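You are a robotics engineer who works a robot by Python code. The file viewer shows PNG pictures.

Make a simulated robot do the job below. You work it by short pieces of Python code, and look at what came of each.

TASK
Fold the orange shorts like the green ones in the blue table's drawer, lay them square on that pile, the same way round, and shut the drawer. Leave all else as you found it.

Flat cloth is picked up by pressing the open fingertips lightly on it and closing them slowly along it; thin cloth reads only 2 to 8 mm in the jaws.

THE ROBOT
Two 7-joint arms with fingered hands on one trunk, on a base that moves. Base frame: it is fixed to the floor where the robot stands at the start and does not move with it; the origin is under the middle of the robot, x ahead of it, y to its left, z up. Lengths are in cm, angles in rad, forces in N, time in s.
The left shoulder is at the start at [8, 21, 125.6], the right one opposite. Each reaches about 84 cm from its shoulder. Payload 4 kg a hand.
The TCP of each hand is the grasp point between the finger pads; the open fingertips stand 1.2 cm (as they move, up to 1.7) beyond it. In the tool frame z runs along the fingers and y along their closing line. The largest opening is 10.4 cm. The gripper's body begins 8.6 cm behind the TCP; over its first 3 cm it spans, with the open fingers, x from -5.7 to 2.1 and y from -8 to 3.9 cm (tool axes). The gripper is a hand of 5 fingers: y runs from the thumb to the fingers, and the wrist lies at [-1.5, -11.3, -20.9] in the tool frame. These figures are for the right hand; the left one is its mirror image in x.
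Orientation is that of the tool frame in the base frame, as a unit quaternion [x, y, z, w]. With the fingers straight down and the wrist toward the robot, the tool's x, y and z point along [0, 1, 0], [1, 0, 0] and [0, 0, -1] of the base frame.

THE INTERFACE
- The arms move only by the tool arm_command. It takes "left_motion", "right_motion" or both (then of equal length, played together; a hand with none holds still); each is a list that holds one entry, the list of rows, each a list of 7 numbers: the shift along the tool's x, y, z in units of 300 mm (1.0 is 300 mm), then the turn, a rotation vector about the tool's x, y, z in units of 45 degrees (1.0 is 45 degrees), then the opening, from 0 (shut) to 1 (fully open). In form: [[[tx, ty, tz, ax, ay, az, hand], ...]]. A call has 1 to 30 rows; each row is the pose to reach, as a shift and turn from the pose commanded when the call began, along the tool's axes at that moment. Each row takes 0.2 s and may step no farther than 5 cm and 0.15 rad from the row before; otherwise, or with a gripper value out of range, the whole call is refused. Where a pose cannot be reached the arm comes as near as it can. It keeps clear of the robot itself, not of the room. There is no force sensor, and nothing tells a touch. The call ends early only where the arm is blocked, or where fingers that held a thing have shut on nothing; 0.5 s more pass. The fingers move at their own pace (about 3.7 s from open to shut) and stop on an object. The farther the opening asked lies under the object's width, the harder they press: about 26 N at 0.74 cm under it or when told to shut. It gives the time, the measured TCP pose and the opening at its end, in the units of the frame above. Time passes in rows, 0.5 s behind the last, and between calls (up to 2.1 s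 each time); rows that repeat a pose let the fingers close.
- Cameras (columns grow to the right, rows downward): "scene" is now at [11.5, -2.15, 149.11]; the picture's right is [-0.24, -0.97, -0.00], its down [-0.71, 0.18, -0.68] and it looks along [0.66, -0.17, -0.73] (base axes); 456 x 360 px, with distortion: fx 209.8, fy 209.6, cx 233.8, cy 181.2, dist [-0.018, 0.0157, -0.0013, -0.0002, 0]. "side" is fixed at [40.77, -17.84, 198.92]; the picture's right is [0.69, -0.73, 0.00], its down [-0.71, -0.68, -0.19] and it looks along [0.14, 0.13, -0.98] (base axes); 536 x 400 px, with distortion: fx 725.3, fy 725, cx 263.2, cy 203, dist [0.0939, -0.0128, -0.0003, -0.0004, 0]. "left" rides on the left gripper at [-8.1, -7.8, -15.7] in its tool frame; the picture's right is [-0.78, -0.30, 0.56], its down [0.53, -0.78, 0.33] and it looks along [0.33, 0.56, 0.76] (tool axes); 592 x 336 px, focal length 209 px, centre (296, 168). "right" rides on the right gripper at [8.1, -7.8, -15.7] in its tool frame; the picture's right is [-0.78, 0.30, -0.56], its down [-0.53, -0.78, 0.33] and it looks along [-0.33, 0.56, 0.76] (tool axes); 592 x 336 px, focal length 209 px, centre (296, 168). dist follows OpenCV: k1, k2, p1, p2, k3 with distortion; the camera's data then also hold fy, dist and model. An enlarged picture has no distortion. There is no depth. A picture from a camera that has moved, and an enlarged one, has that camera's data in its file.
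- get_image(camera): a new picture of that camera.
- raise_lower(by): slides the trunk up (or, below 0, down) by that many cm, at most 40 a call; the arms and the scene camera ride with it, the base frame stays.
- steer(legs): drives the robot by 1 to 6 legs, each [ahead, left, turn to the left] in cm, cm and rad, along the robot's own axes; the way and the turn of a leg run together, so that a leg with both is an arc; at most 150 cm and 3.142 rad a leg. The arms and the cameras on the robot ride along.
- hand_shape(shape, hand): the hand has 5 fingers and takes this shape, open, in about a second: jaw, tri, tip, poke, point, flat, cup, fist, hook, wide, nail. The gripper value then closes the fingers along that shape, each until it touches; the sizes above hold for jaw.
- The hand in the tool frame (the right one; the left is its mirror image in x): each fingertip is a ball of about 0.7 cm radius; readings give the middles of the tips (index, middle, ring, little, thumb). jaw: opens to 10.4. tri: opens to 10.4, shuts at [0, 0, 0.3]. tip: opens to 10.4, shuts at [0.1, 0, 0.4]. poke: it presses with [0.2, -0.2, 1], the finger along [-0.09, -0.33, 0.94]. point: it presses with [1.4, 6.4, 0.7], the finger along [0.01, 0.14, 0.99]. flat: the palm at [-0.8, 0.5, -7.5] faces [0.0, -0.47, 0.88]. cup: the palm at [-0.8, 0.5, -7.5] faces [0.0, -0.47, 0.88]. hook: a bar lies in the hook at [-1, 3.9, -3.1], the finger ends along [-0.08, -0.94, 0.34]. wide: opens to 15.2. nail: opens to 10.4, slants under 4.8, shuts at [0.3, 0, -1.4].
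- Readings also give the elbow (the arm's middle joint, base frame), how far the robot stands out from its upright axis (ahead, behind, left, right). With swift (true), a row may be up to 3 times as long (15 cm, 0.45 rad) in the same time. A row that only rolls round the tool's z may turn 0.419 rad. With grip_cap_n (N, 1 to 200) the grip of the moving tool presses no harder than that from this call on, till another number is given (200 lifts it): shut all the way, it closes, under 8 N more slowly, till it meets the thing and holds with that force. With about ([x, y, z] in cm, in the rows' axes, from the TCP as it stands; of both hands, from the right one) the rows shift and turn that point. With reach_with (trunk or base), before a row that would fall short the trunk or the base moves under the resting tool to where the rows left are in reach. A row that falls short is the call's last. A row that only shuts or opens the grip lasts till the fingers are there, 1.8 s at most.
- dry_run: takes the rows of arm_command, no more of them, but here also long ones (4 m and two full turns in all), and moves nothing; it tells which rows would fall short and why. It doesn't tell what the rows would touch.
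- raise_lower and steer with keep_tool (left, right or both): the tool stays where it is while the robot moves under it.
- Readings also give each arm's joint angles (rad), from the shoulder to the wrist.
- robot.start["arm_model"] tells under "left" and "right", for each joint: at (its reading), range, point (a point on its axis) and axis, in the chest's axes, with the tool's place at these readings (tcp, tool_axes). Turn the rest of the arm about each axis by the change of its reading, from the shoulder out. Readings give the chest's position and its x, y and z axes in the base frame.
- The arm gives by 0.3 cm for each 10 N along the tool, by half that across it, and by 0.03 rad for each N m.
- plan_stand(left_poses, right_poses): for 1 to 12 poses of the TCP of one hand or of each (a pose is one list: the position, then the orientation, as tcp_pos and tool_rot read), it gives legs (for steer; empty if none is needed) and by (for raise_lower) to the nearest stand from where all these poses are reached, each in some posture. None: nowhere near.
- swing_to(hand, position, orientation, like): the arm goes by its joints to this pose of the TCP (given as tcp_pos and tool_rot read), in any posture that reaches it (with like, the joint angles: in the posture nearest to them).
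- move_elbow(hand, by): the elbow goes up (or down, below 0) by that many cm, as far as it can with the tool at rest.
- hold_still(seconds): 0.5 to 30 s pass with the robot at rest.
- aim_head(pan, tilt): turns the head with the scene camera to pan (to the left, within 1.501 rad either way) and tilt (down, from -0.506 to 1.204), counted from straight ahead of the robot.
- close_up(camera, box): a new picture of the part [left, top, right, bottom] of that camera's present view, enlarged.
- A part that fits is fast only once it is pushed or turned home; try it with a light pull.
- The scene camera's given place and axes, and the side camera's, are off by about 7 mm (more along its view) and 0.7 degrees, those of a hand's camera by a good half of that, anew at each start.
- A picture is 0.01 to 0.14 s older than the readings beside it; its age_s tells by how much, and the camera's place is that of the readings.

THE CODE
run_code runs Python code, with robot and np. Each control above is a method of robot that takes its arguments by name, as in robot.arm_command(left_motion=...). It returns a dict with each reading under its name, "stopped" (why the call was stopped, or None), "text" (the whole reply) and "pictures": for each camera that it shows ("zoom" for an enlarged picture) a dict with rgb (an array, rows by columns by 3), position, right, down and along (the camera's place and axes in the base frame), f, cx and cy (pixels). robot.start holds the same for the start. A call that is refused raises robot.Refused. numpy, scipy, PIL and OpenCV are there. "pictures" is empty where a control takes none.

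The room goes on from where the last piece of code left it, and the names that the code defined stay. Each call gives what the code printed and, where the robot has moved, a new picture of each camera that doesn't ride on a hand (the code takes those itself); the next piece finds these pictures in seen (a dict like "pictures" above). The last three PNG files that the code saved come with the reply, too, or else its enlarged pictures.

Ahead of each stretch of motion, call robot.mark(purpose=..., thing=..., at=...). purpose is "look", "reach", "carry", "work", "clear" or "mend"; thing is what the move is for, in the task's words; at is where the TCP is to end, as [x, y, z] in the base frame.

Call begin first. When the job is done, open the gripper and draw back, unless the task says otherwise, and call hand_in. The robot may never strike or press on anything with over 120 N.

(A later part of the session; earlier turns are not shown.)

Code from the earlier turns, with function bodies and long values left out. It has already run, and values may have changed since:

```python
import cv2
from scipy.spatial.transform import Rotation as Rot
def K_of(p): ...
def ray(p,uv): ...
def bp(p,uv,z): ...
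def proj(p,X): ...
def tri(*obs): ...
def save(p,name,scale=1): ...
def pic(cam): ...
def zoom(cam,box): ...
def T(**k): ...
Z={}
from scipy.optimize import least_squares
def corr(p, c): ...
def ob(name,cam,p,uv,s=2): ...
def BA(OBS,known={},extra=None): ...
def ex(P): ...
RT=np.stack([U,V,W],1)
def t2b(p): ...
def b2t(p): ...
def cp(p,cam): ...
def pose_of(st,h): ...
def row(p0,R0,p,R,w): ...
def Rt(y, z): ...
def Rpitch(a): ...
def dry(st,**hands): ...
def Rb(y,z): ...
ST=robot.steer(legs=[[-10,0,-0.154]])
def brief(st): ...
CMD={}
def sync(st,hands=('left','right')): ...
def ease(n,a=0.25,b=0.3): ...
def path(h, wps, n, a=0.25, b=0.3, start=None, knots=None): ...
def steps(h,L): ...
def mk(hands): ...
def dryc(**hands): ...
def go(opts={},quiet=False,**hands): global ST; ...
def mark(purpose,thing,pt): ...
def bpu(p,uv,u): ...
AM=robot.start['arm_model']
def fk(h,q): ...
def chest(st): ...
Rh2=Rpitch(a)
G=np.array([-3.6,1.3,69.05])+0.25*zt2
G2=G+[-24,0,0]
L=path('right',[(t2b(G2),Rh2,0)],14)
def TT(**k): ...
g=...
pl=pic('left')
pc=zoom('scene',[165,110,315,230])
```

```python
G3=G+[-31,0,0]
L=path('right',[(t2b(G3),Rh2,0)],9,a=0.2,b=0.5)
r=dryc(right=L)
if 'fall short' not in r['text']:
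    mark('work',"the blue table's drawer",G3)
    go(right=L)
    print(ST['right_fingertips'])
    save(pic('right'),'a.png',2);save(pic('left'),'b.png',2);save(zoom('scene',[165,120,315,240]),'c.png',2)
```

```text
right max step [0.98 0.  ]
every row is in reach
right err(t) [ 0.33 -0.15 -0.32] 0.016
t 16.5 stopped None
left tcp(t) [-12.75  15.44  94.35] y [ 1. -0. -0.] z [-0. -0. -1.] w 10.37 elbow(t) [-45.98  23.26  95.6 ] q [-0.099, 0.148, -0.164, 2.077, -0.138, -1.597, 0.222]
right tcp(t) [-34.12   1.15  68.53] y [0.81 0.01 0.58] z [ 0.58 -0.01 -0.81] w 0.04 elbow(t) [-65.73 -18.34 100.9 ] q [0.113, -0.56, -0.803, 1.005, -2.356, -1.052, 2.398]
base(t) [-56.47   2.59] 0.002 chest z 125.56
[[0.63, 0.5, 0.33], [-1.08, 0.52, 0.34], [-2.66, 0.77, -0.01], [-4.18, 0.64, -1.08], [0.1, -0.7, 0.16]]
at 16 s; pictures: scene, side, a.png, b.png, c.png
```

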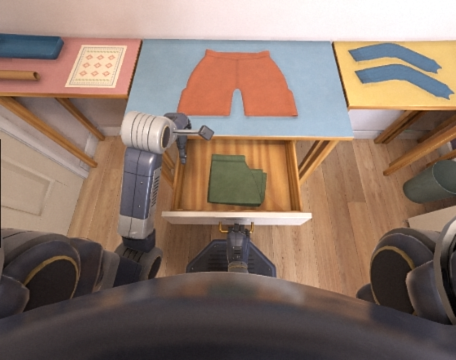

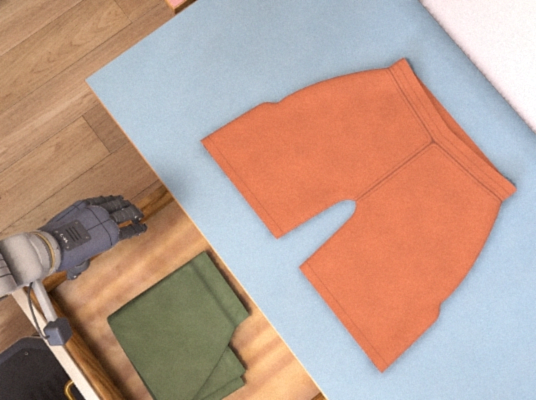

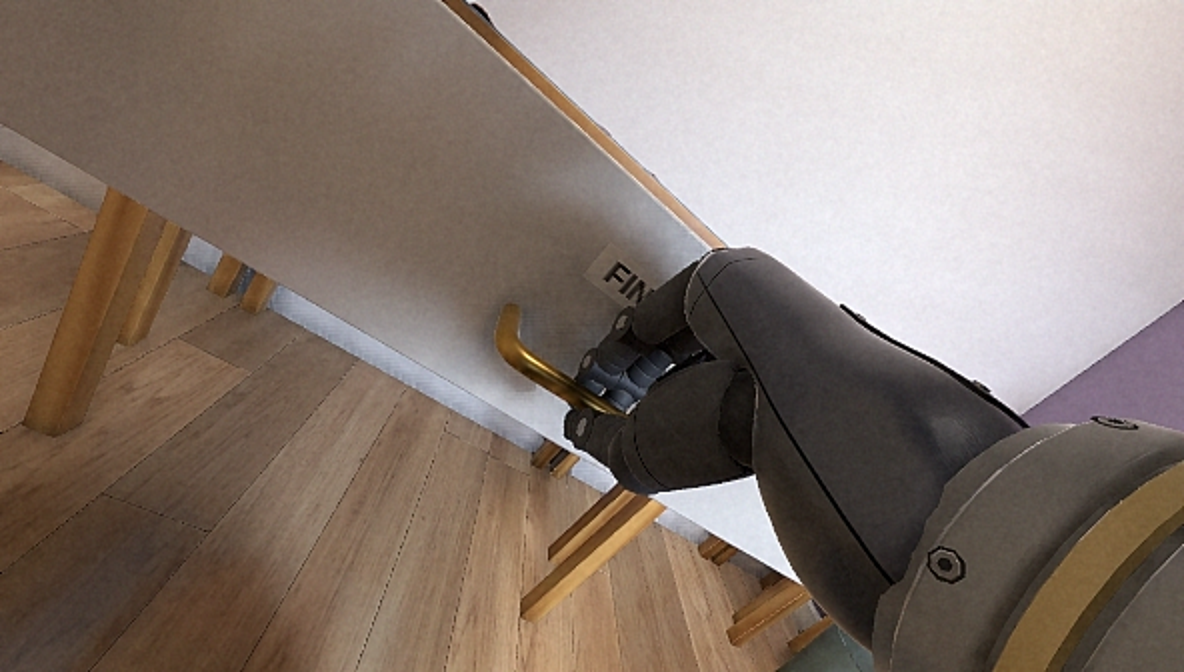

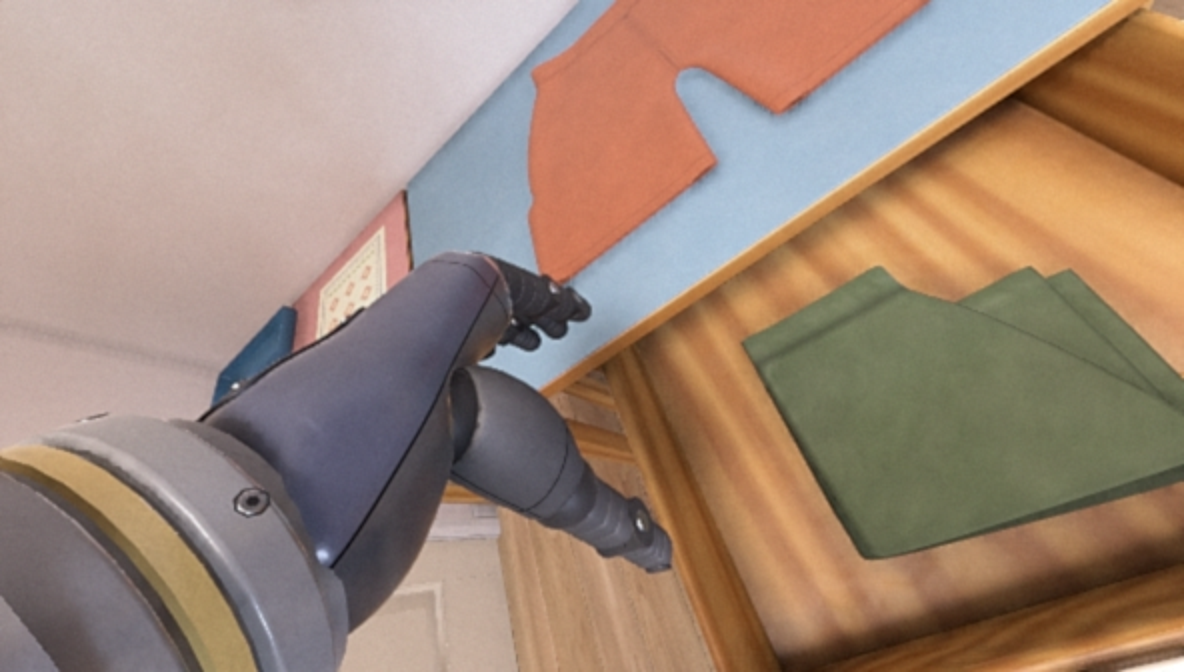

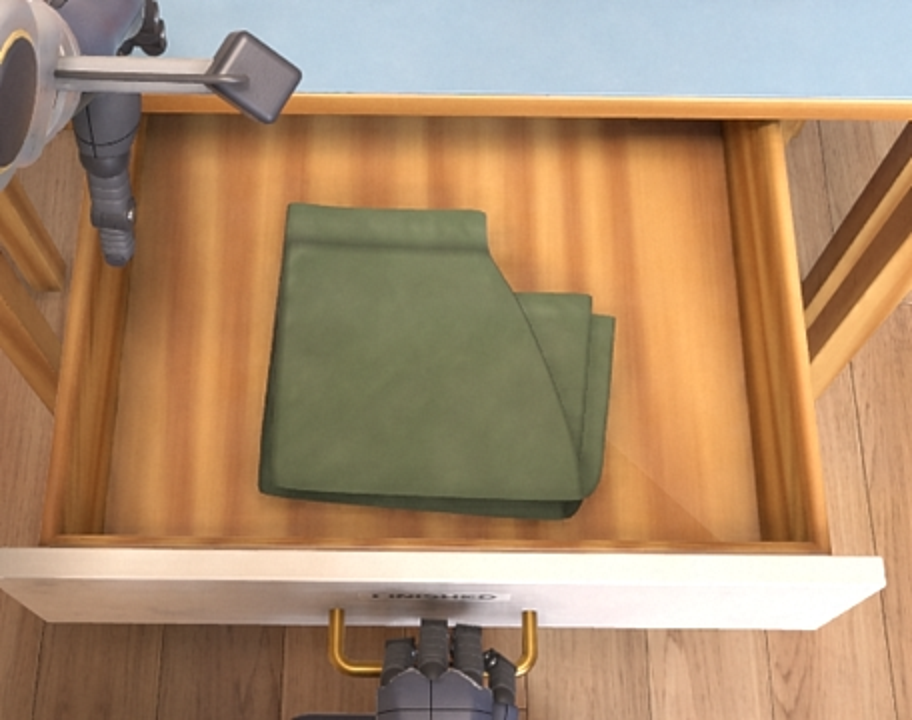

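```python
Z['g2_side']=zoom('side',[90,235,300,400]);Z['g2_scene']=zoom('scene',[197,148,277,212])
G4=G+[-35,0,0]
mark('work',"the blue table's drawer",G4)
ST=robot.steer(legs=[[-4,0,0]]);brief(ST);print(ST['right_fingertips'])
save(pic('right'),'a.png',2);save(Z['g2_side'],'b.png',2);save(zoom('scene',[165,115,315,235]),'c.png',2)
```

```text
t 17.9 stopped None
left tcp(t) [-16.73  15.44  94.34] y [ 1. -0. -0.] z [-0. -0. -1.] w 10.37 elbow(t) [-49.93  23.27  95.6 ] q [-0.099, 0.148, -0.164, 2.075, -0.138, -1.595, 0.222]
right tcp(t) [-38.22   1.19  68.53] y [0.81 0.01 0.58] z [ 0.58 -0.01 -0.81] w 0.0 elbow(t) [-69.68 -18.36 100.9 ] q [0.11, -0.56, -0.801, 1.005, -2.356, -1.052, 2.402]
base(t) [-60.6   1.9] 0.001 chest z 125.56
[[0.63, 0.5, 0.33], [-1.11, 0.37, 0.33], [-2.71, 0.74, -0.15], [-4.31, 0.57, -1.14], [0.1, -0.7, 0.16]]
at 18 s; pictures: scene, side, a.png, b.png, c.png
```

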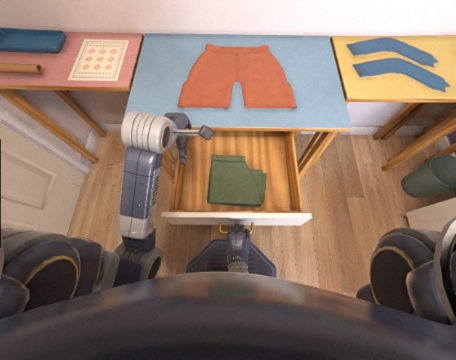

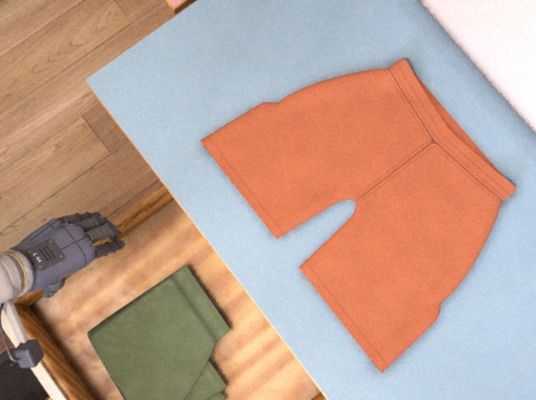

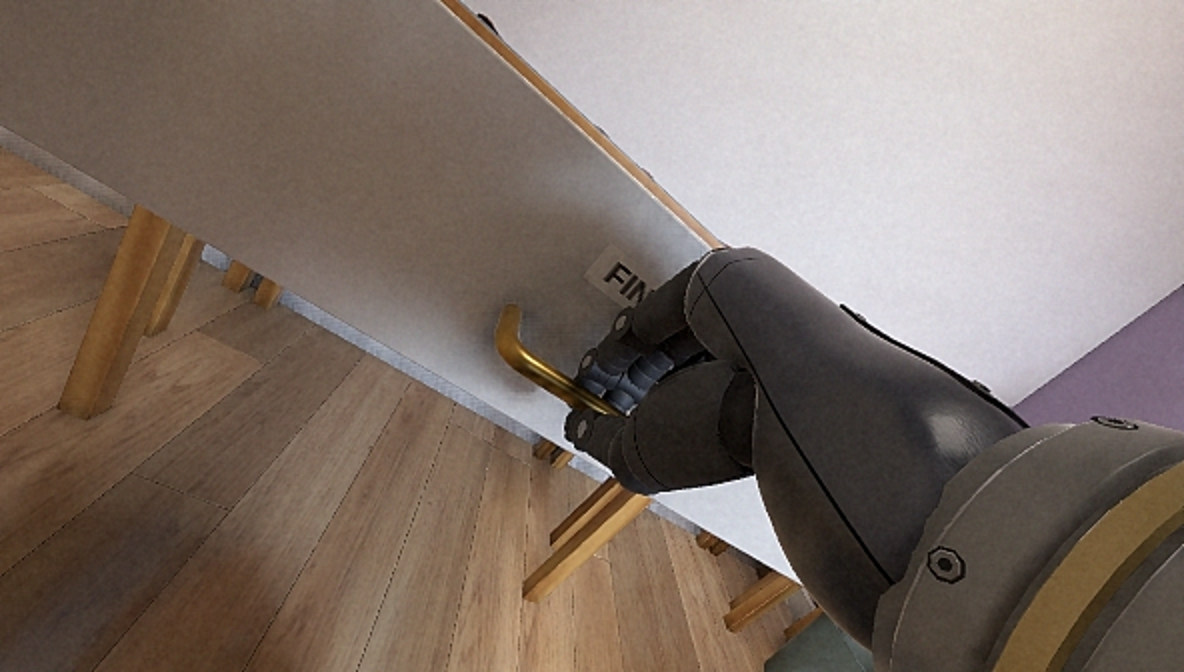

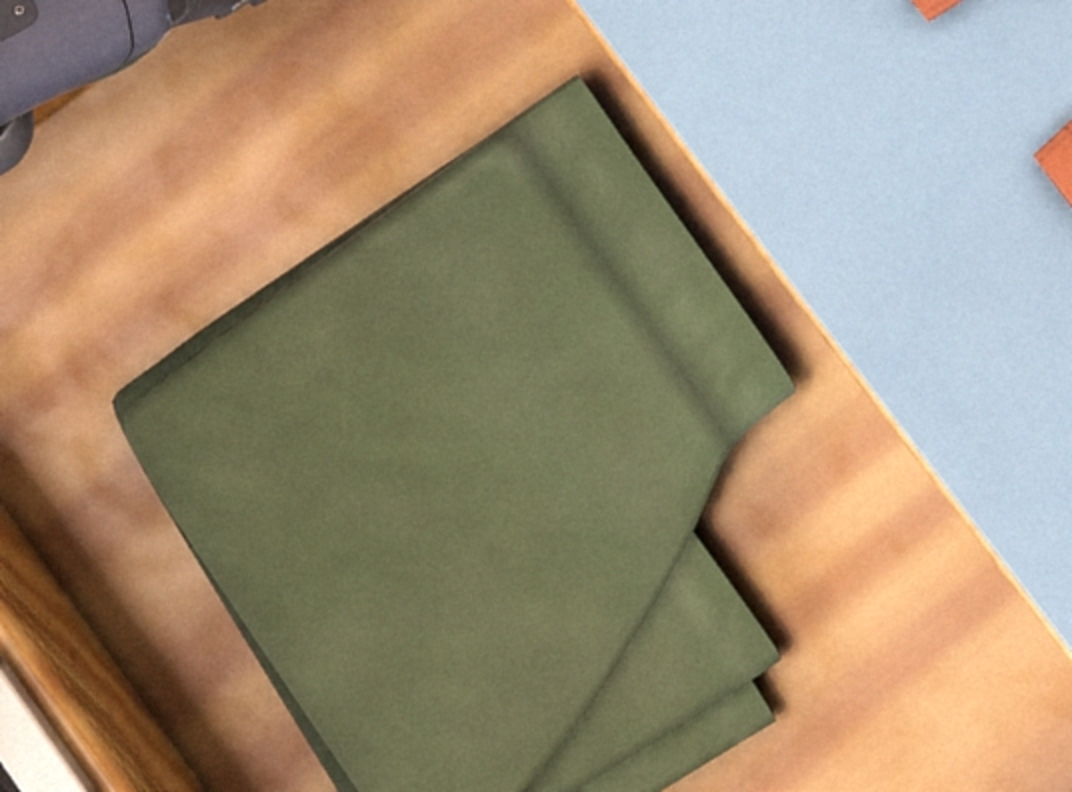

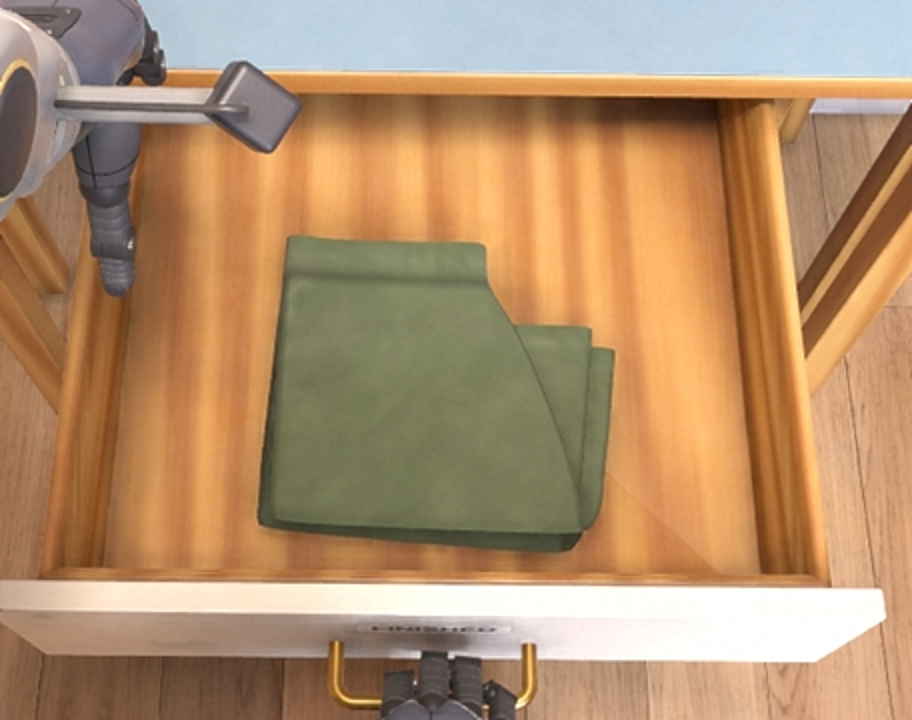

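```python
sync(ST)
import re
def c2b(st,p):
    c0,Rc=chest(st);return c0*[1,1,0]+Rc@np.array(p,float)
def Rch(st,y,z):
    c0,Rc=chest(st);return Rot.from_matrix(Rc)*Rb(y,z)
def probe(h,pts,R):
    L=[(c2b(ST,p),R,0) for p in pts]
    r=robot.dry_run(**mk({h:L}));t=r['text'].split('\n')[0]
    m=re.search(r'\(row (\d+): (.*?); short by ([\d.]+) cm',t)
    if m: print(pts[int(m.group(1))-1],m.group(2),m.group(3))
    else: print(t)
print(b2t(ST['chest position']))
# fingers pointing back/down toward the column
for y,z in [([0,-1,0],[-0.5,0,-0.86]),([-0.7,-0.7,0],[-0.3,-0.3,-0.9]),([-1,0,0],[0,0,-1]),([0,-1,0],[0,0,-1])]:
    R=Rch(ST,y,z)
    for zz in (70,):
        print(y,z,end=' : ')
        probe('left',[[30,25,80],[20,20,72]]+[[x,2,zz] for x in range(14,-24,-2)],R)
```

```text
[-60.27   2.28 125.56]
[0, -1, 0] [-0.5, 0, -0.86] : [8, 2, 70] joint 3 at its end (1 is at the shoulder) 1.4
[-0.7, -0.7, 0] [-0.3, -0.3, -0.9] : [10, 2, 70] the arm would meet the other arm 1.5
[-1, 0, 0] [0, 0, -1] : [12, 2, 70] the arm would meet the other arm 1.6
[0, -1, 0] [0, 0, -1] : [10, 2, 70] the arm would meet the other arm 0.5
at 18 s; pictures: scene, side
```

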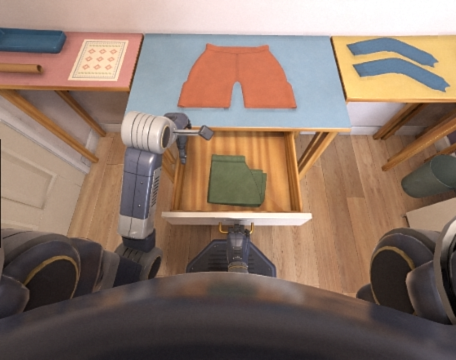

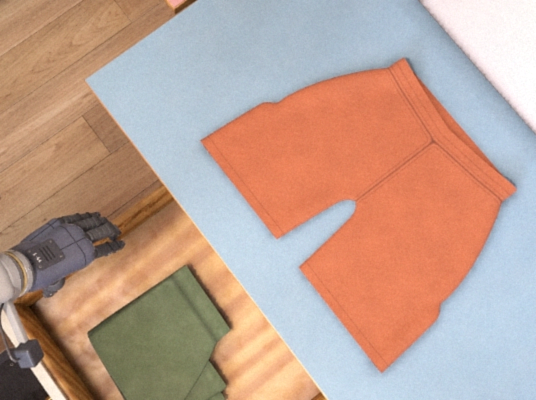

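```python
for y,z in [([0,1,0],[-0.5,0,-0.86]),([0,1,0],[-0.35,0,-0.93]),([0,1,0],[0,0,-1]),([0.5,0.86,0],[0,0,-1]),([-0.5,0.86,0],[0,0,-1]),([1,0,0],[0,0,-1])]:
    R=Rch(ST,y,z)
    for yy in (0,5):
        print(y,z,end=' : ')
        probe('right',[[22,-10,72]]+[[x,yy,70] for x in range(16,-24,-2)],R)
print('lateral')
R=Rch(ST,[0,1,0],[0,0,-1])
for xx in (-6,-10,-14,-18):
    probe('right',[[18,-20,72],[5,-30,70]]+[[xx,y,70] for y in range(-30,6,2)],R)
```

```text
[0, 1, 0] [-0.5, 0, -0.86] : [-6, 0, 70] the arm would meet the robot's body 1.1
[0, 1, 0] [-0.5, 0, -0.86] : [-6, 5, 70] the arm would meet the robot's body 1.1
[0, 1, 0] [-0.35, 0, -0.93] : [-6, 0, 70] the arm would meet the robot's body 1.1
[0, 1, 0] [-0.35, 0, -0.93] : [-6, 5, 70] the arm would meet the robot's body 1.1
[0, 1, 0] [0, 0, -1] : [-6, 0, 70] the arm would meet the robot's body 2.1
[0, 1, 0] [0, 0, -1] : [-6, 5, 70] the arm would meet the robot's body 2.1
[0.5, 0.86, 0] [0, 0, -1] : [0, 0, 70] the arm would meet the robot's body 0.9
[0.5, 0.86, 0] [0, 0, -1] : [0, 5, 70] the arm would meet the robot's body 1.8
[-0.5, 0.86, 0] [0, 0, -1] : [-4, 0, 70] the arm would meet the robot's body 1.0
[-0.5, 0.86, 0] [0, 0, -1] : [-4, 5, 70] the arm would meet the robot's body 1.0
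[1, 0, 0] [0, 0, -1] : [8, 0, 70] the arm would meet the robot's body 0.9
[1, 0, 0] [0, 0, -1] : [8, 5, 70] the arm would meet the robot's body 1.0
lateral
[18, -20, 72] joint 2 at its end (1 is at the shoulder) 2.3
[18, -20, 72] joint 2 at its end (1 is at the shoulder) 2.3
[18, -20, 72] joint 2 at its end (1 is at the shoulder) 2.3
[18, -20, 72] joint 2 at its end (1 is at the shoulder) 2.3
at 18 s; pictures: scene, side
```

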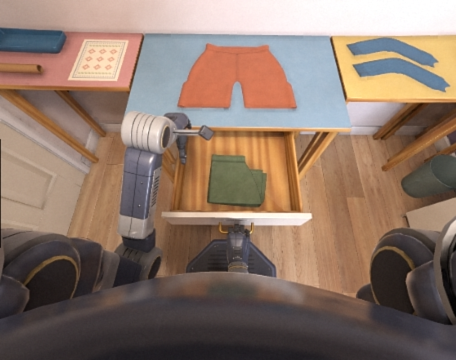

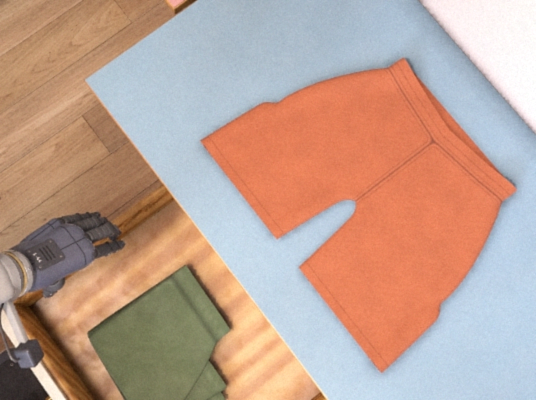

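```python
def ortho(p,cam,z,ur=(0,54),vr=(-32,32),s=14,grid=True):
    q=cp(p,cam)
    us=np.arange(ur[1],ur[0],-1/s);vs=np.arange(vr[1],vr[0],-1/s)
    UU,VV=np.meshgrid(us,vs,indexing='ij')
    X=t2b(np.stack([UU.ravel(),VV.ravel(),np.full(UU.size,z)],1))-q['position']
    zc=X@q['along'];x=X@q['right']/zc;y=X@q['down']/zc
    d=q.get('dist')
    if d is not None:
        r2=x*x+y*y;k=1+d[0]*r2+d[1]*r2*r2
        x,y=x*k+2*d[2]*x*y+d[3]*(r2+2*x*x),y*k+d[2]*(r2+2*y*y)+2*d[3]*x*y
    mx=(q['f']*x+q['cx']-0.5).reshape(UU.shape).astype('f4');my=(q.get('fy',q['f'])*y+q['cy']-0.5).reshape(UU.shape).astype('f4')
    mx[zc.reshape(UU.shape)<=0]=-10
    im=cv2.remap(np.ascontiguousarray(p['rgb']),mx,my,cv2.INTER_CUBIC)
    if grid:
        g=im.copy()
        for u in range(int(np.ceil(ur[0]/5))*5,int(ur[1])+1,5):
            r=int((ur[1]-u)*s);cv2.line(g,(0,r),(g.shape[1],r),(255,255,255),1);cv2.putText(im,str(u),(2,r-2),0,0.45,(0,0,0),1);cv2.putText(g,str(u),(2,r-2),0,0.45,(0,0,0),1)
        for v in range(int(np.ceil(vr[0]/5))*5,int(vr[1])+1,5):
            c=int((vr[1]-v)*s);cv2.line(g,(c,0),(c,g.shape[0]),(255,255,255),1);cv2.putText(im,str(v),(c+2,12),0,0.45,(0,0,0),1);cv2.putText(g,str(v),(c+2,12),0,0.45,(0,0,0),1)
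        im=cv2.addWeighted(im,0.7,g,0.3,0)
    return im
def orange(im):
    im=im.astype(int);return (im[...,0]>im[...,2]+60)&(im[...,0]>im[...,1]+55)
Z['flat']=zoom('side',[180,40,536,400])
save(ortho(Z['flat'],'side',80.5),'a.png')
m=orange(ortho(Z['flat'],'side',80.5,grid=False));MFLAT=m
for u in np.arange(9.5,46,2):
    c=np.where(m[int((54-u)*14)])[0]
    if len(c): print(u,round(32-c.min()/14,1),round(32-c.max()/14,1),end=' | ')
print()
for v in range(-22,23,4):
    r=np.where(m[:,int((32-v)*14)])[0];print(v,round(54-r.max()/14,1),round(54-r.min()/14,1),end=' | ')
Z['g3_scene']=zoom('scene',[197,148,277,212]);Z['g3_side']=zoom('side',[70,245,270,400])
save(np.hstack([ortho(Z['g3_scene'],'scene',67.9,(-33,0),(-18,18),16),ortho(Z['g3_side'],'side',67.9,(-33,0),(-18,18),16)]),'b.png')
```

```text
9.5 23.9 -23.9 | 11.5 23.7 -23.7 | 13.5 23.6 -23.6 | 15.5 23.4 -23.4 | 17.5 23.2 -23.2 | 19.5 23.0 -23.0 | 21.5 22.7 -22.7 | 23.5 21.3 -21.3 | 25.5 21.1 -21.2 | 27.5 20.9 -20.9 | 29.5 20.4 -20.4 | 31.5 19.7 -19.7 | 33.5 18.9 -19.0 | 35.5 18.1 -18.1 | 37.5 17.2 -17.2 | 39.5 16.1 -16.2 | 41.5 15.0 -15.0 | 43.5 14.6 -14.7 | 
-22 8.9 22.5 | -18 8.9 35.9 | -14 8.9 45.3 | -10 8.9 44.9 | -6 8.9 45.0 | -2 18.1 45.1 | 2 18.1 45.1 | 6 8.9 45.0 | 10 8.9 44.9 | 14 9.0 45.4 | 18 9.0 35.9 | 22 9.0 22.5 |
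at 18 s; pictures: a.png, b.png
```

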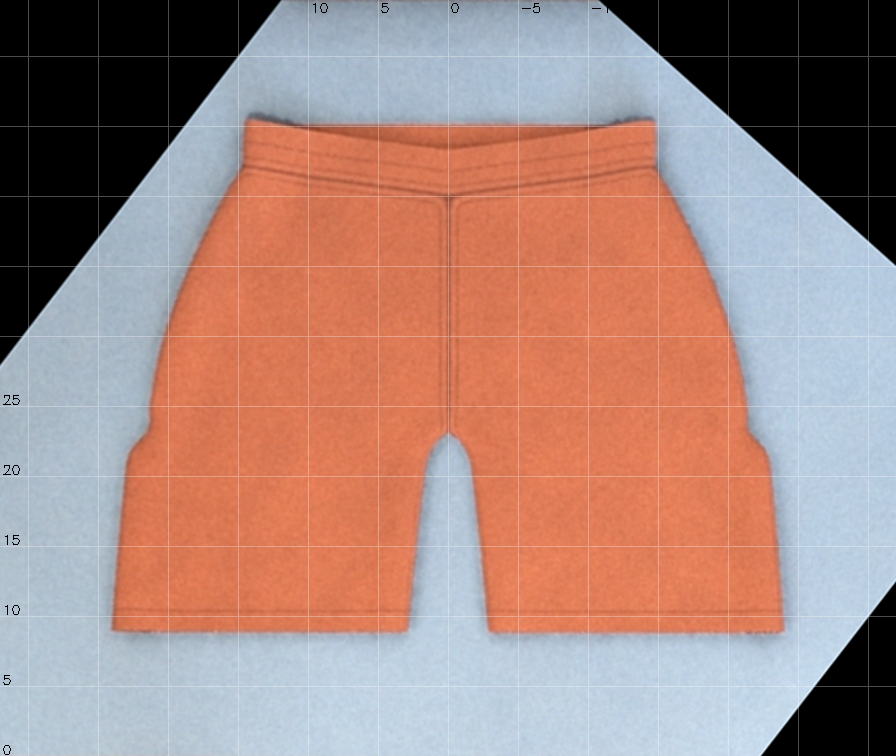

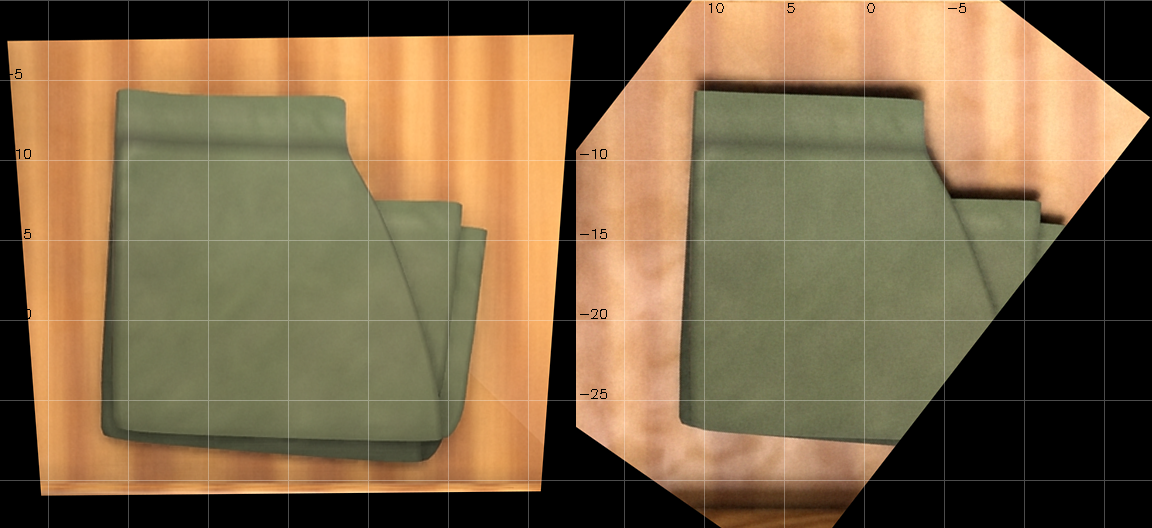

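```python
R=Rch(ST,[0,1,0],[0,0,-1])
pre=[[16,-3,72],[8,-2,72],[2,-6,72],[0,-14,72],[-4,-22,72]]
for xx in (-7,-10,-14,-18):
    print(xx,end=' ');probe('right',pre+[[xx,y,72] for y in range(-24,6,2)],R)
print('underside')
R=Rch(ST,[0,1,0],[0,0.5,-0.86])
for xx in (2,6,10,14):
    print(xx,end=' ');probe('right',[[16,-3,72],[xx,2,70]]+[[xx,4,z] for z in range(70,120,2)],R)
R=Rch(ST,[1,0,0],[0,0,-1])
for xx in (12,16,20,24):
    print(xx,end=' ');probe('right',[[20,-1,70]]+[[xx,0,z] for z in range(68,120,2)],R)
```

```text
-7 [-7, -12, 72] the arm would meet the robot's body 0.6
-10 [-10, -12, 72] the arm would meet the robot's body 1.0
-14 [-14, -12, 72] the arm would meet the robot's body 1.0
-18 [-18, -12, 72] the arm would meet the robot's body 1.0
underside
2 [16, -3, 72] joint 1, 7 at its end (1 is at the shoulder) 0.5
6 [16, -3, 72] joint 1, 7 at its end (1 is at the shoulder) 0.5
10 [16, -3, 72] joint 1, 7 at its end (1 is at the shoulder) 0.5
14 [16, -3, 72] joint 1, 7 at its end (1 is at the shoulder) 0.5
12 [12, 0, 106] the arm would meet the robot's body 0.9
16 [16, 0, 106] the arm would meet the robot's body 1.0
20 [20, 0, 104] the arm would meet the robot's body 2.0
24 [24, 0, 100] the arm would meet the robot's body 1.0
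at 18 s; pictures: scene, side
```

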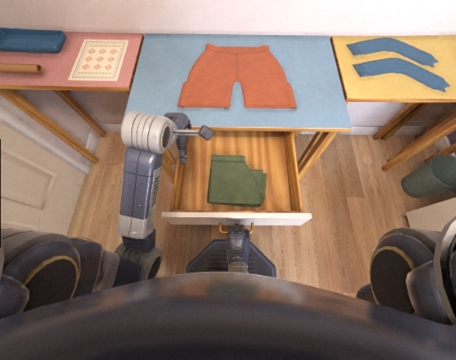

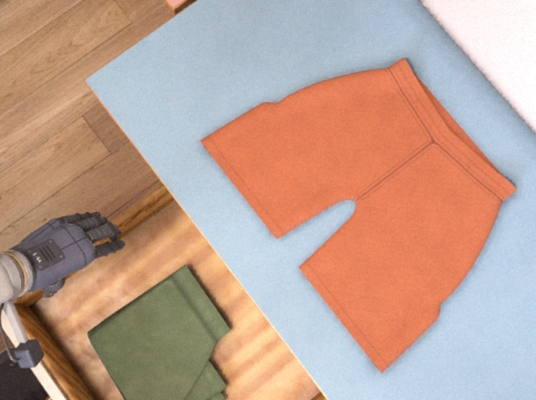

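```python
def Rhand(yaw,roll=0,pitch=0):
    a=np.radians(yaw)
    return Rt([np.cos(a),np.sin(a),0],[0,0,-1])*Rot.from_rotvec([0,np.radians(roll),0])*Rot.from_rotvec([-np.radians(pitch),0,0])
def stance(ub,vb,th,zc):
    return t2b([ub,vb,zc]),RT@Rot.from_rotvec([0,0,np.radians(th)]).as_matrix()
def ik(h,p,R,sta,q0,elb=None,we=0.0):
    c0,Rc=sta;pc=Rc.T@(p-c0);Rcm=Rc.T@R.as_matrix();rg=np.array(AM[h]['range'])
    def f(q):
        pp,RR,Pj,_=fk(h,q)
        r=np.r_[pp-pc,30*Rot.from_matrix(RR@Rcm.T).as_rotvec(),0.05*(q-q0)]
        if elb is not None: r=np.r_[r,we*(Pj[3]-Rc.T@(elb-c0))]
        return r
    s=least_squares(f,np.clip(q0,rg[:,0]+1e-3,rg[:,1]-1e-3),bounds=(rg[:,0],rg[:,1]))
    pp,RR,Pj,_=fk(h,s.x)
    return s.x,np.linalg.norm(s.fun[:6]),b2t(c0+Pj@Rc.T),np.minimum(s.x-rg[:,0],rg[:,1]-s.x).min()
def segd(a,b,c,d):
    t=np.linspace(0,1,15)[:,None];A=a+(b-a)*t;B=c+(d-c)*t
    return np.linalg.norm(A[:,None]-B[None],axis=2).min()
def chain(J,pt,R,h):
    Rm=RT.T@R.as_matrix()
    return [J[1],J[3],J[5],pt+Rm@[0,0,-8],pt]
def armd(A,B): return min(segd(A[i],A[i+1],B[j],B[j+1]) for i in range(4) for j in range(4))
def foldpose(s,A0,A1,Hh,o0,o1):
    # s 0..1 ; rounded triangle
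    c=np.cos(np.pi*s);c=0.5*c+0.5*(1-2*s)
    p=(A0+A1)/2+(A0-A1)/2*c+np.array([0,0,Hh*np.sin(np.pi*s)**1.0])
    return p,Rhand(*(np.array(o0)*(1-s)+np.array(o1)*s))
sta=stance(-37,4,-28,115.6)
qL=np.array(robot.start['left_joint angles']);qR=np.array(robot.start['right_joint angles'])
for s in np.linspace(0,1,7):
    pl,Rl=foldpose(s,np.array([41,11,81.1]),np.array([41,-11,82.7]),9,(-68,8,0),(-68,22,0))
    pr,Rr=foldpose(s,np.array([12,20,81.1]),np.array([12,-20,82.7]),16.5,(78,-8,0),(78,-8,25))
    qL,eL,JL,mL=ik('left',t2b(pl),Rl,sta,qL,t2b([5,45,100]),0.03);qR,eR,JR,mR=ik('right',t2b(pr),Rr,sta,qR,t2b([-20,-30,85]),0.03)
    print(round(s,2),'L',qL,round(eL,2),JL[3],JL[5],round(mL,2));print('     R',qR,round(eR,2),JR[3],JR[5],round(mR,2),'d',round(armd(chain(JL,pl,Rl,'left'),chain(JR,pr,Rr,'right')),1))
```

```text
0.0 L [ 0.76  1.25 -1.26  0.49  1.7  -1.01 -1.24] 0.03 [  6.46  28.45 105.5 ] [ 35.39  20.99 102.03] 0.45
     R [-0.83  1.13 -0.7   0.52  0.99 -0.98 -0.86] 0.05 [-14.6  -10.44 101.38] [  8.2    9.16 102.02] 0.48 d 15.5
0.17 L [ 0.79  1.29 -1.24  0.65  1.58 -1.03 -1.07] 0.03 [  6.62  29.11 106.64] [ 34.61  18.11 106.64] 0.62
     R [-0.64  1.1  -0.65  0.87  0.98 -1.19 -0.79] 0.03 [-14.03 -15.35 100.61] [  8.03   3.02 109.58] 0.81 d 14.8
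0.33 L [ 0.74  1.32 -1.2   0.74  1.47 -1.03 -0.92] 0.03 [  7.32  27.92 107.52] [ 33.82  13.95 110.1 ] 0.7
     R [-0.47  1.09 -0.57  1.08  1.04 -1.37 -0.82] 0.02 [-14.13 -19.74 100.28] [  7.87  -5.39 114.92] 0.63 d 17.3
0.5 L [ 0.66  1.34 -1.19  0.75  1.38 -1.01 -0.81] 0.03 [  8.14  25.58 108.13] [ 33.04   9.05 111.49] 0.72
     R [-0.3   1.05 -0.47  1.17  1.13 -1.51 -0.93] 0.02 [-15.37 -23.71  99.2 ] [  7.74 -15.06 116.39] 0.5 d 21.5
0.67 L [ 0.55  1.34 -1.22  0.72  1.32 -0.94 -0.74] 0.04 [  8.66  22.65 108.08] [ 32.26   4.16 110.44] 0.68
     R [-0.16  0.97 -0.36  1.16  1.2  -1.6  -1.14] 0.01 [-17.67 -26.53  97.23] [  7.65 -24.66 113.35] 0.4 d 25.4
0.83 L [ 0.45  1.31 -1.26  0.64  1.27 -0.83 -0.7 ] 0.04 [  8.66  19.59 107.26] [ 31.49   0.01 107.22] 0.61
     R [-0.06  0.89 -0.26  1.01  1.23 -1.65 -1.42] 0.01 [-19.96 -27.82  95.34] [  7.58 -32.84 106.34] 0.36 d 27.0
1.0 L [ 0.34  1.26 -1.29  0.53  1.25 -0.7  -0.7 ] 0.05 [  8.16  16.76 105.91] [ 30.73  -2.86 102.66] 0.49
     R [-0.02  0.88 -0.17  0.7   1.22 -1.64 -1.76] 0.01 [-20.66 -28.35  94.93] [  7.54 -38.61  96.94] 0.37 d 28.3
at 18 s; pictures: none, as the robot has not moved
```

```python
sync(ST);CMD['right'][0]=CMD['right'][0]+RT@np.array([-0.25,0.15,0.3]);CMD['right'][1]=Rh2;CMD['right'][2]=0
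print(b2t(CMD['right'][0]))
L0=[(CMD['right'][0],Rh2,2.8)]
L=L0+path('right',[(t2b([-39.2,0.8,70.6]),Rpitch(56),2.8),(t2b([-39.8,-1,76]),Rpitch(62),3.0),(t2b([-37,-6,86]),Rpitch(76),3.6),(t2b([-25,-14,98]),Rhand(20),4)],16,start=L0[0],a=0.35)
r=dryc(right=L)
```

```text
[-38.47   1.34  68.83]
right max step [3.03 0.07]
every row is in reach
at 18 s; pictures: scene, side
```

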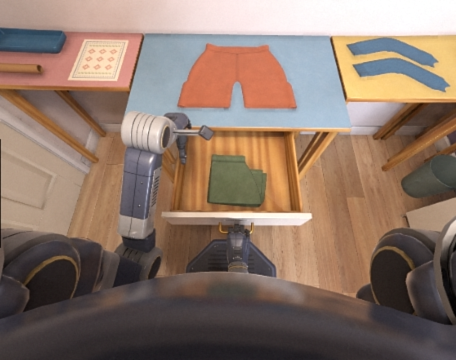

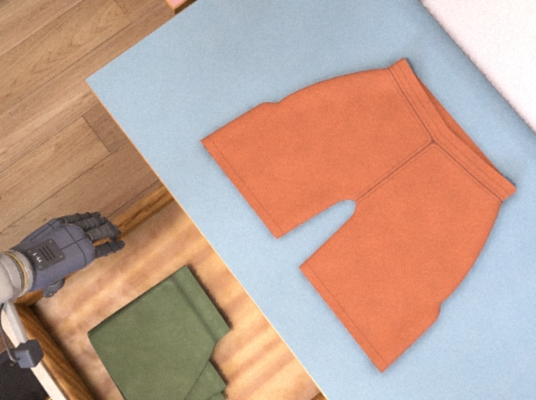

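```python
mark('clear',"the drawer's handle",[-25,-14,98])
go(right=L)
save(pic('right'),'a.png',2);save(zoom('scene',[165,115,315,235]),'b.png',2)
```

```text
right err(t) [ 0.49  0.33 -0.29] 0.015
t 23.6 stopped None
left tcp(t) [-16.75  15.35  94.38] y [ 1. -0. -0.] z [-0. -0. -1.] w 10.37 elbow(t) [-50.03  23.25  95.7 ] q [-0.099, 0.145, -0.164, 2.077, -0.138, -1.593, 0.223]
right tcp(t) [-24.51 -13.67  97.71] y [ 0.94  0.35 -0.01] z [-0.   -0.01 -1.  ] w 3.9 elbow(t) [-53.93 -18.74  95.6 ] q [-0.11, 0.019, 0.106, 2.365, 0.202, -1.768, -0.255]
base(t) [-60.61   1.9 ] 0.001 chest z 125.63
at 24 s; pictures: scene, side, a.png, b.png
```

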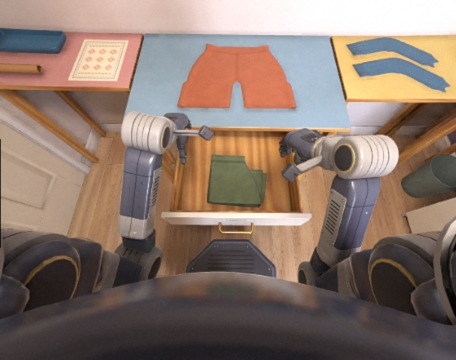

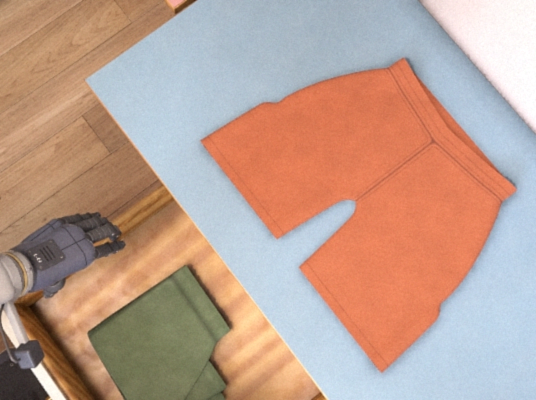

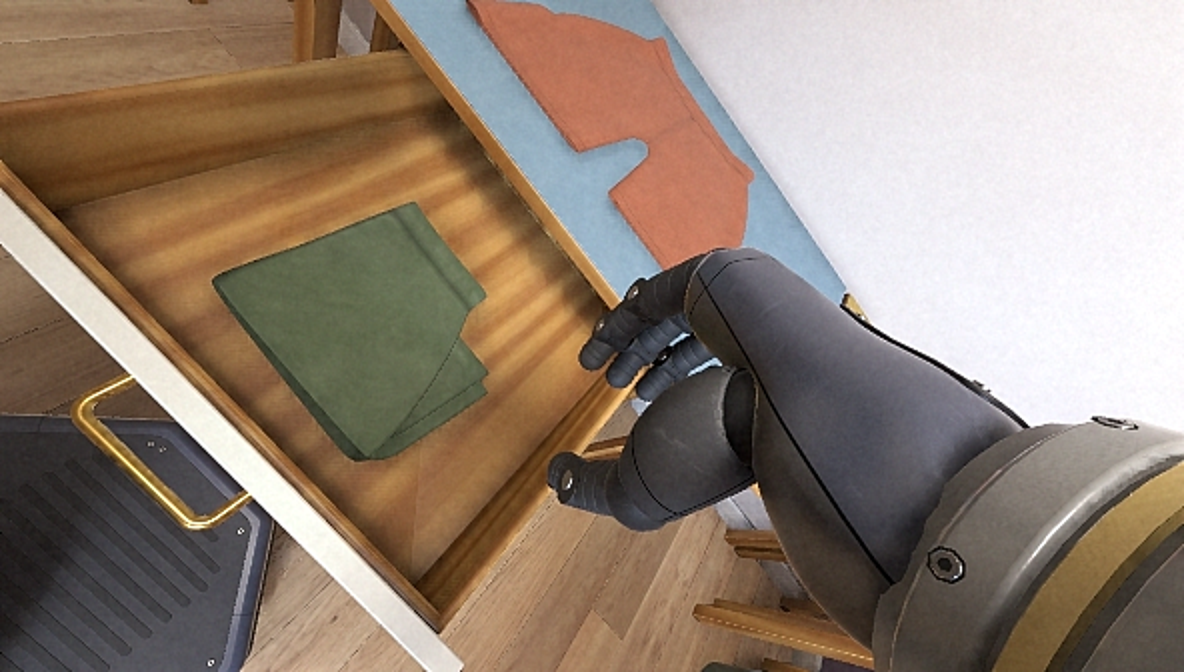

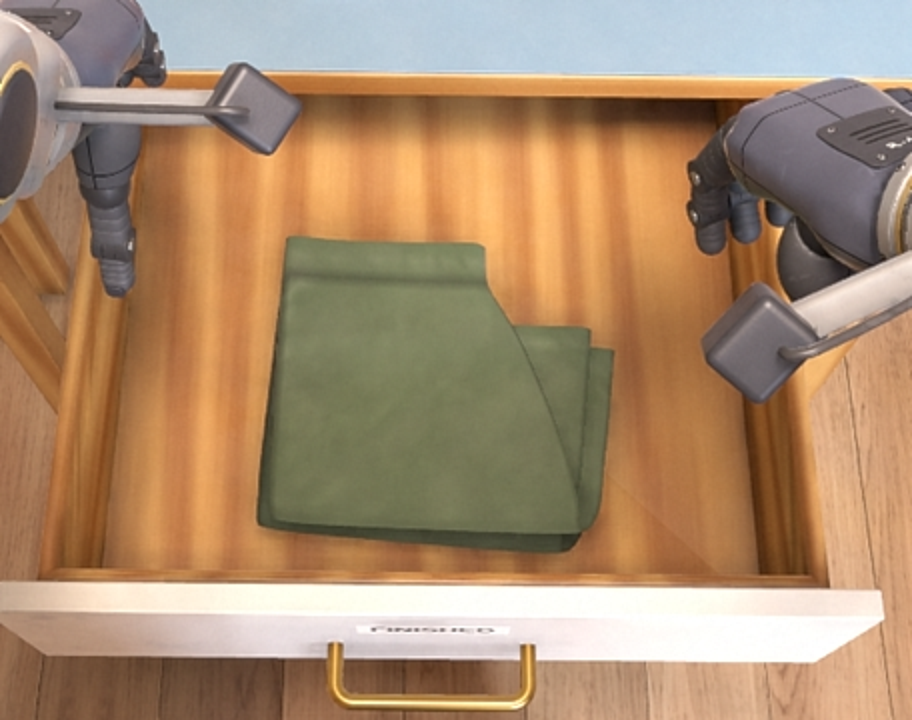

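```python
sync(ST)
Z['g3_right']=zoom('right',[90,90,270,240]);save(Z['g3_right'],'a.png',2)
z2=zoom('right',[160,170,260,240]);save(z2,'b.png',2)
Z['g3_left']=zoom('left',[360,120,592,300]);save(Z['g3_left'],'c.png',2)
```

```text
at 24 s; pictures: a.png, b.png, c.png
```

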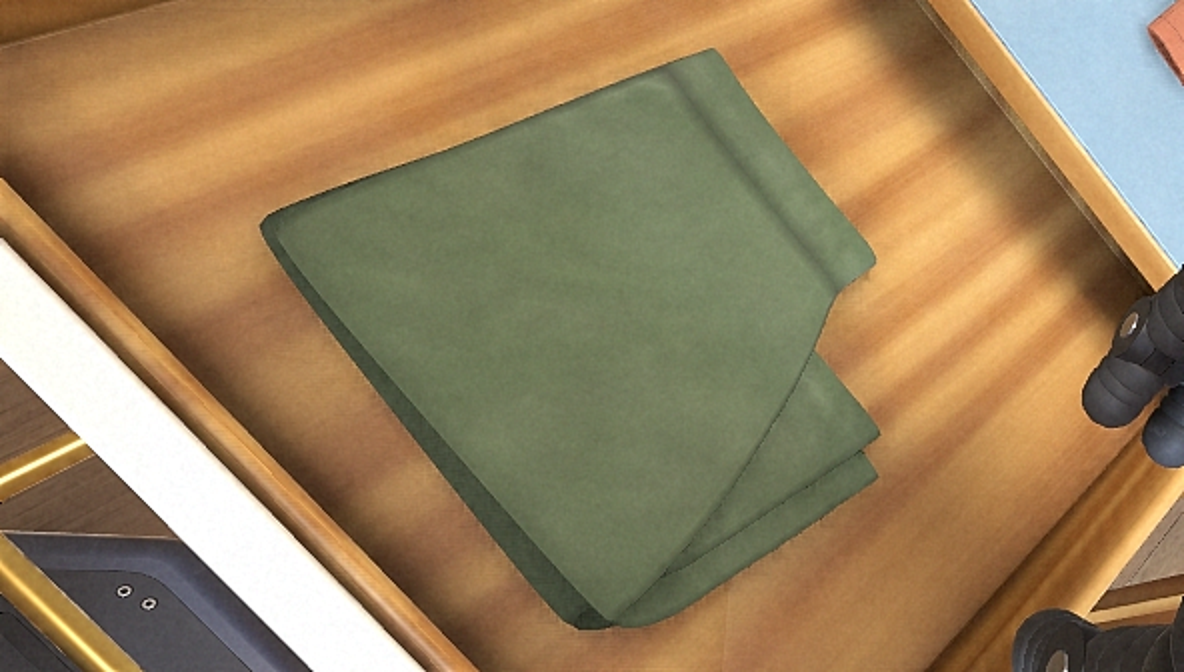

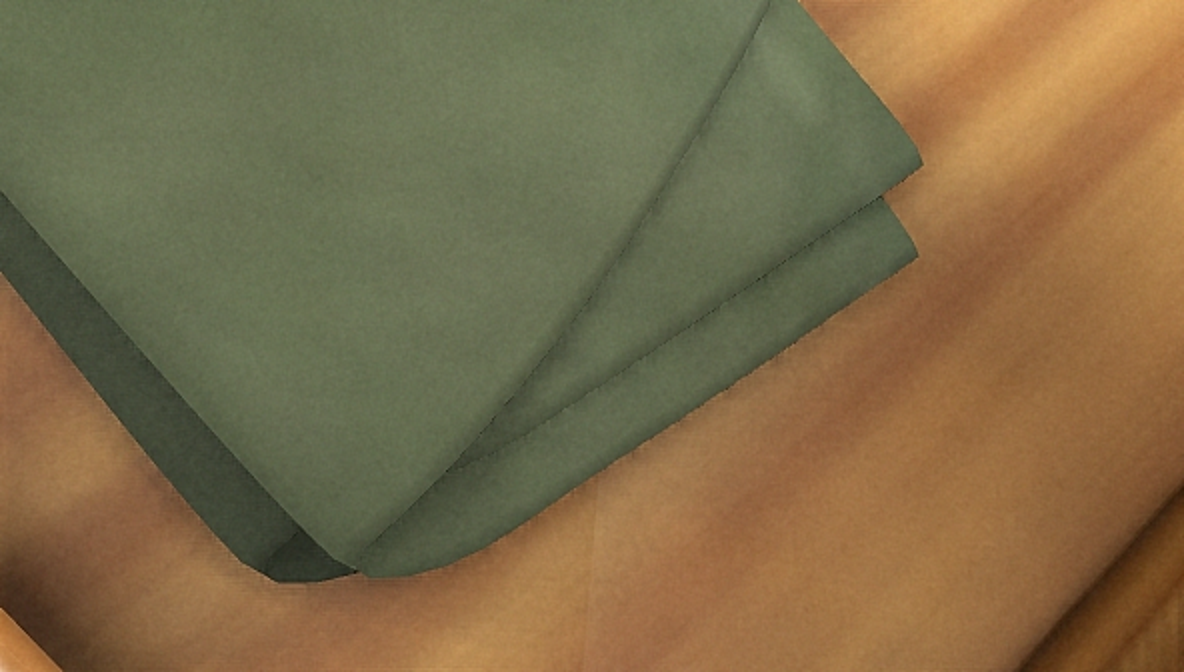

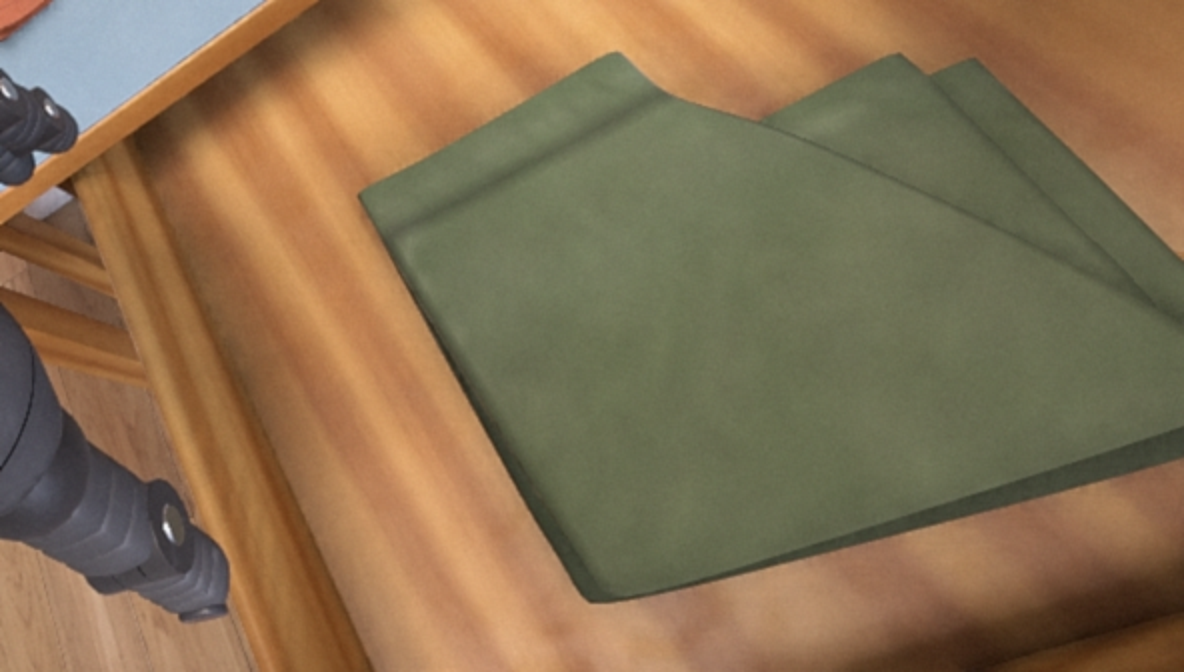

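```python
mark('reach','the orange shorts',[41,11,81])
ST=robot.steer(legs=[[22.3,7.4,-0.489]]);brief(ST);sync(ST)
print(b2t(ST['chest position']))
save(pic('right'),'a.png',2)
```

```text
t 26.0 stopped None
left tcp(t) [ 7.49 -5.23 94.39] y [ 0.88 -0.47 -0.  ] z [-0.  0. -1.] w 10.37 elbow(t) [-18.05  17.39  95.7 ] q [-0.099, 0.145, -0.164, 2.077, -0.138, -1.593, 0.222]
right tcp(t) [-13.07 -27.19  97.74] y [ 0.99 -0.14 -0.01] z [-0.01 -0.01 -1.  ] w 3.9 elbow(t) [-41.23 -17.78  95.6 ] q [-0.11, 0.024, 0.108, 2.363, 0.204, -1.775, -0.255]
base(t) [-37.39   3.73] -0.499 chest z 125.63
[-37.08   3.69 125.63]
at 26 s; pictures: scene, side, a.png
```

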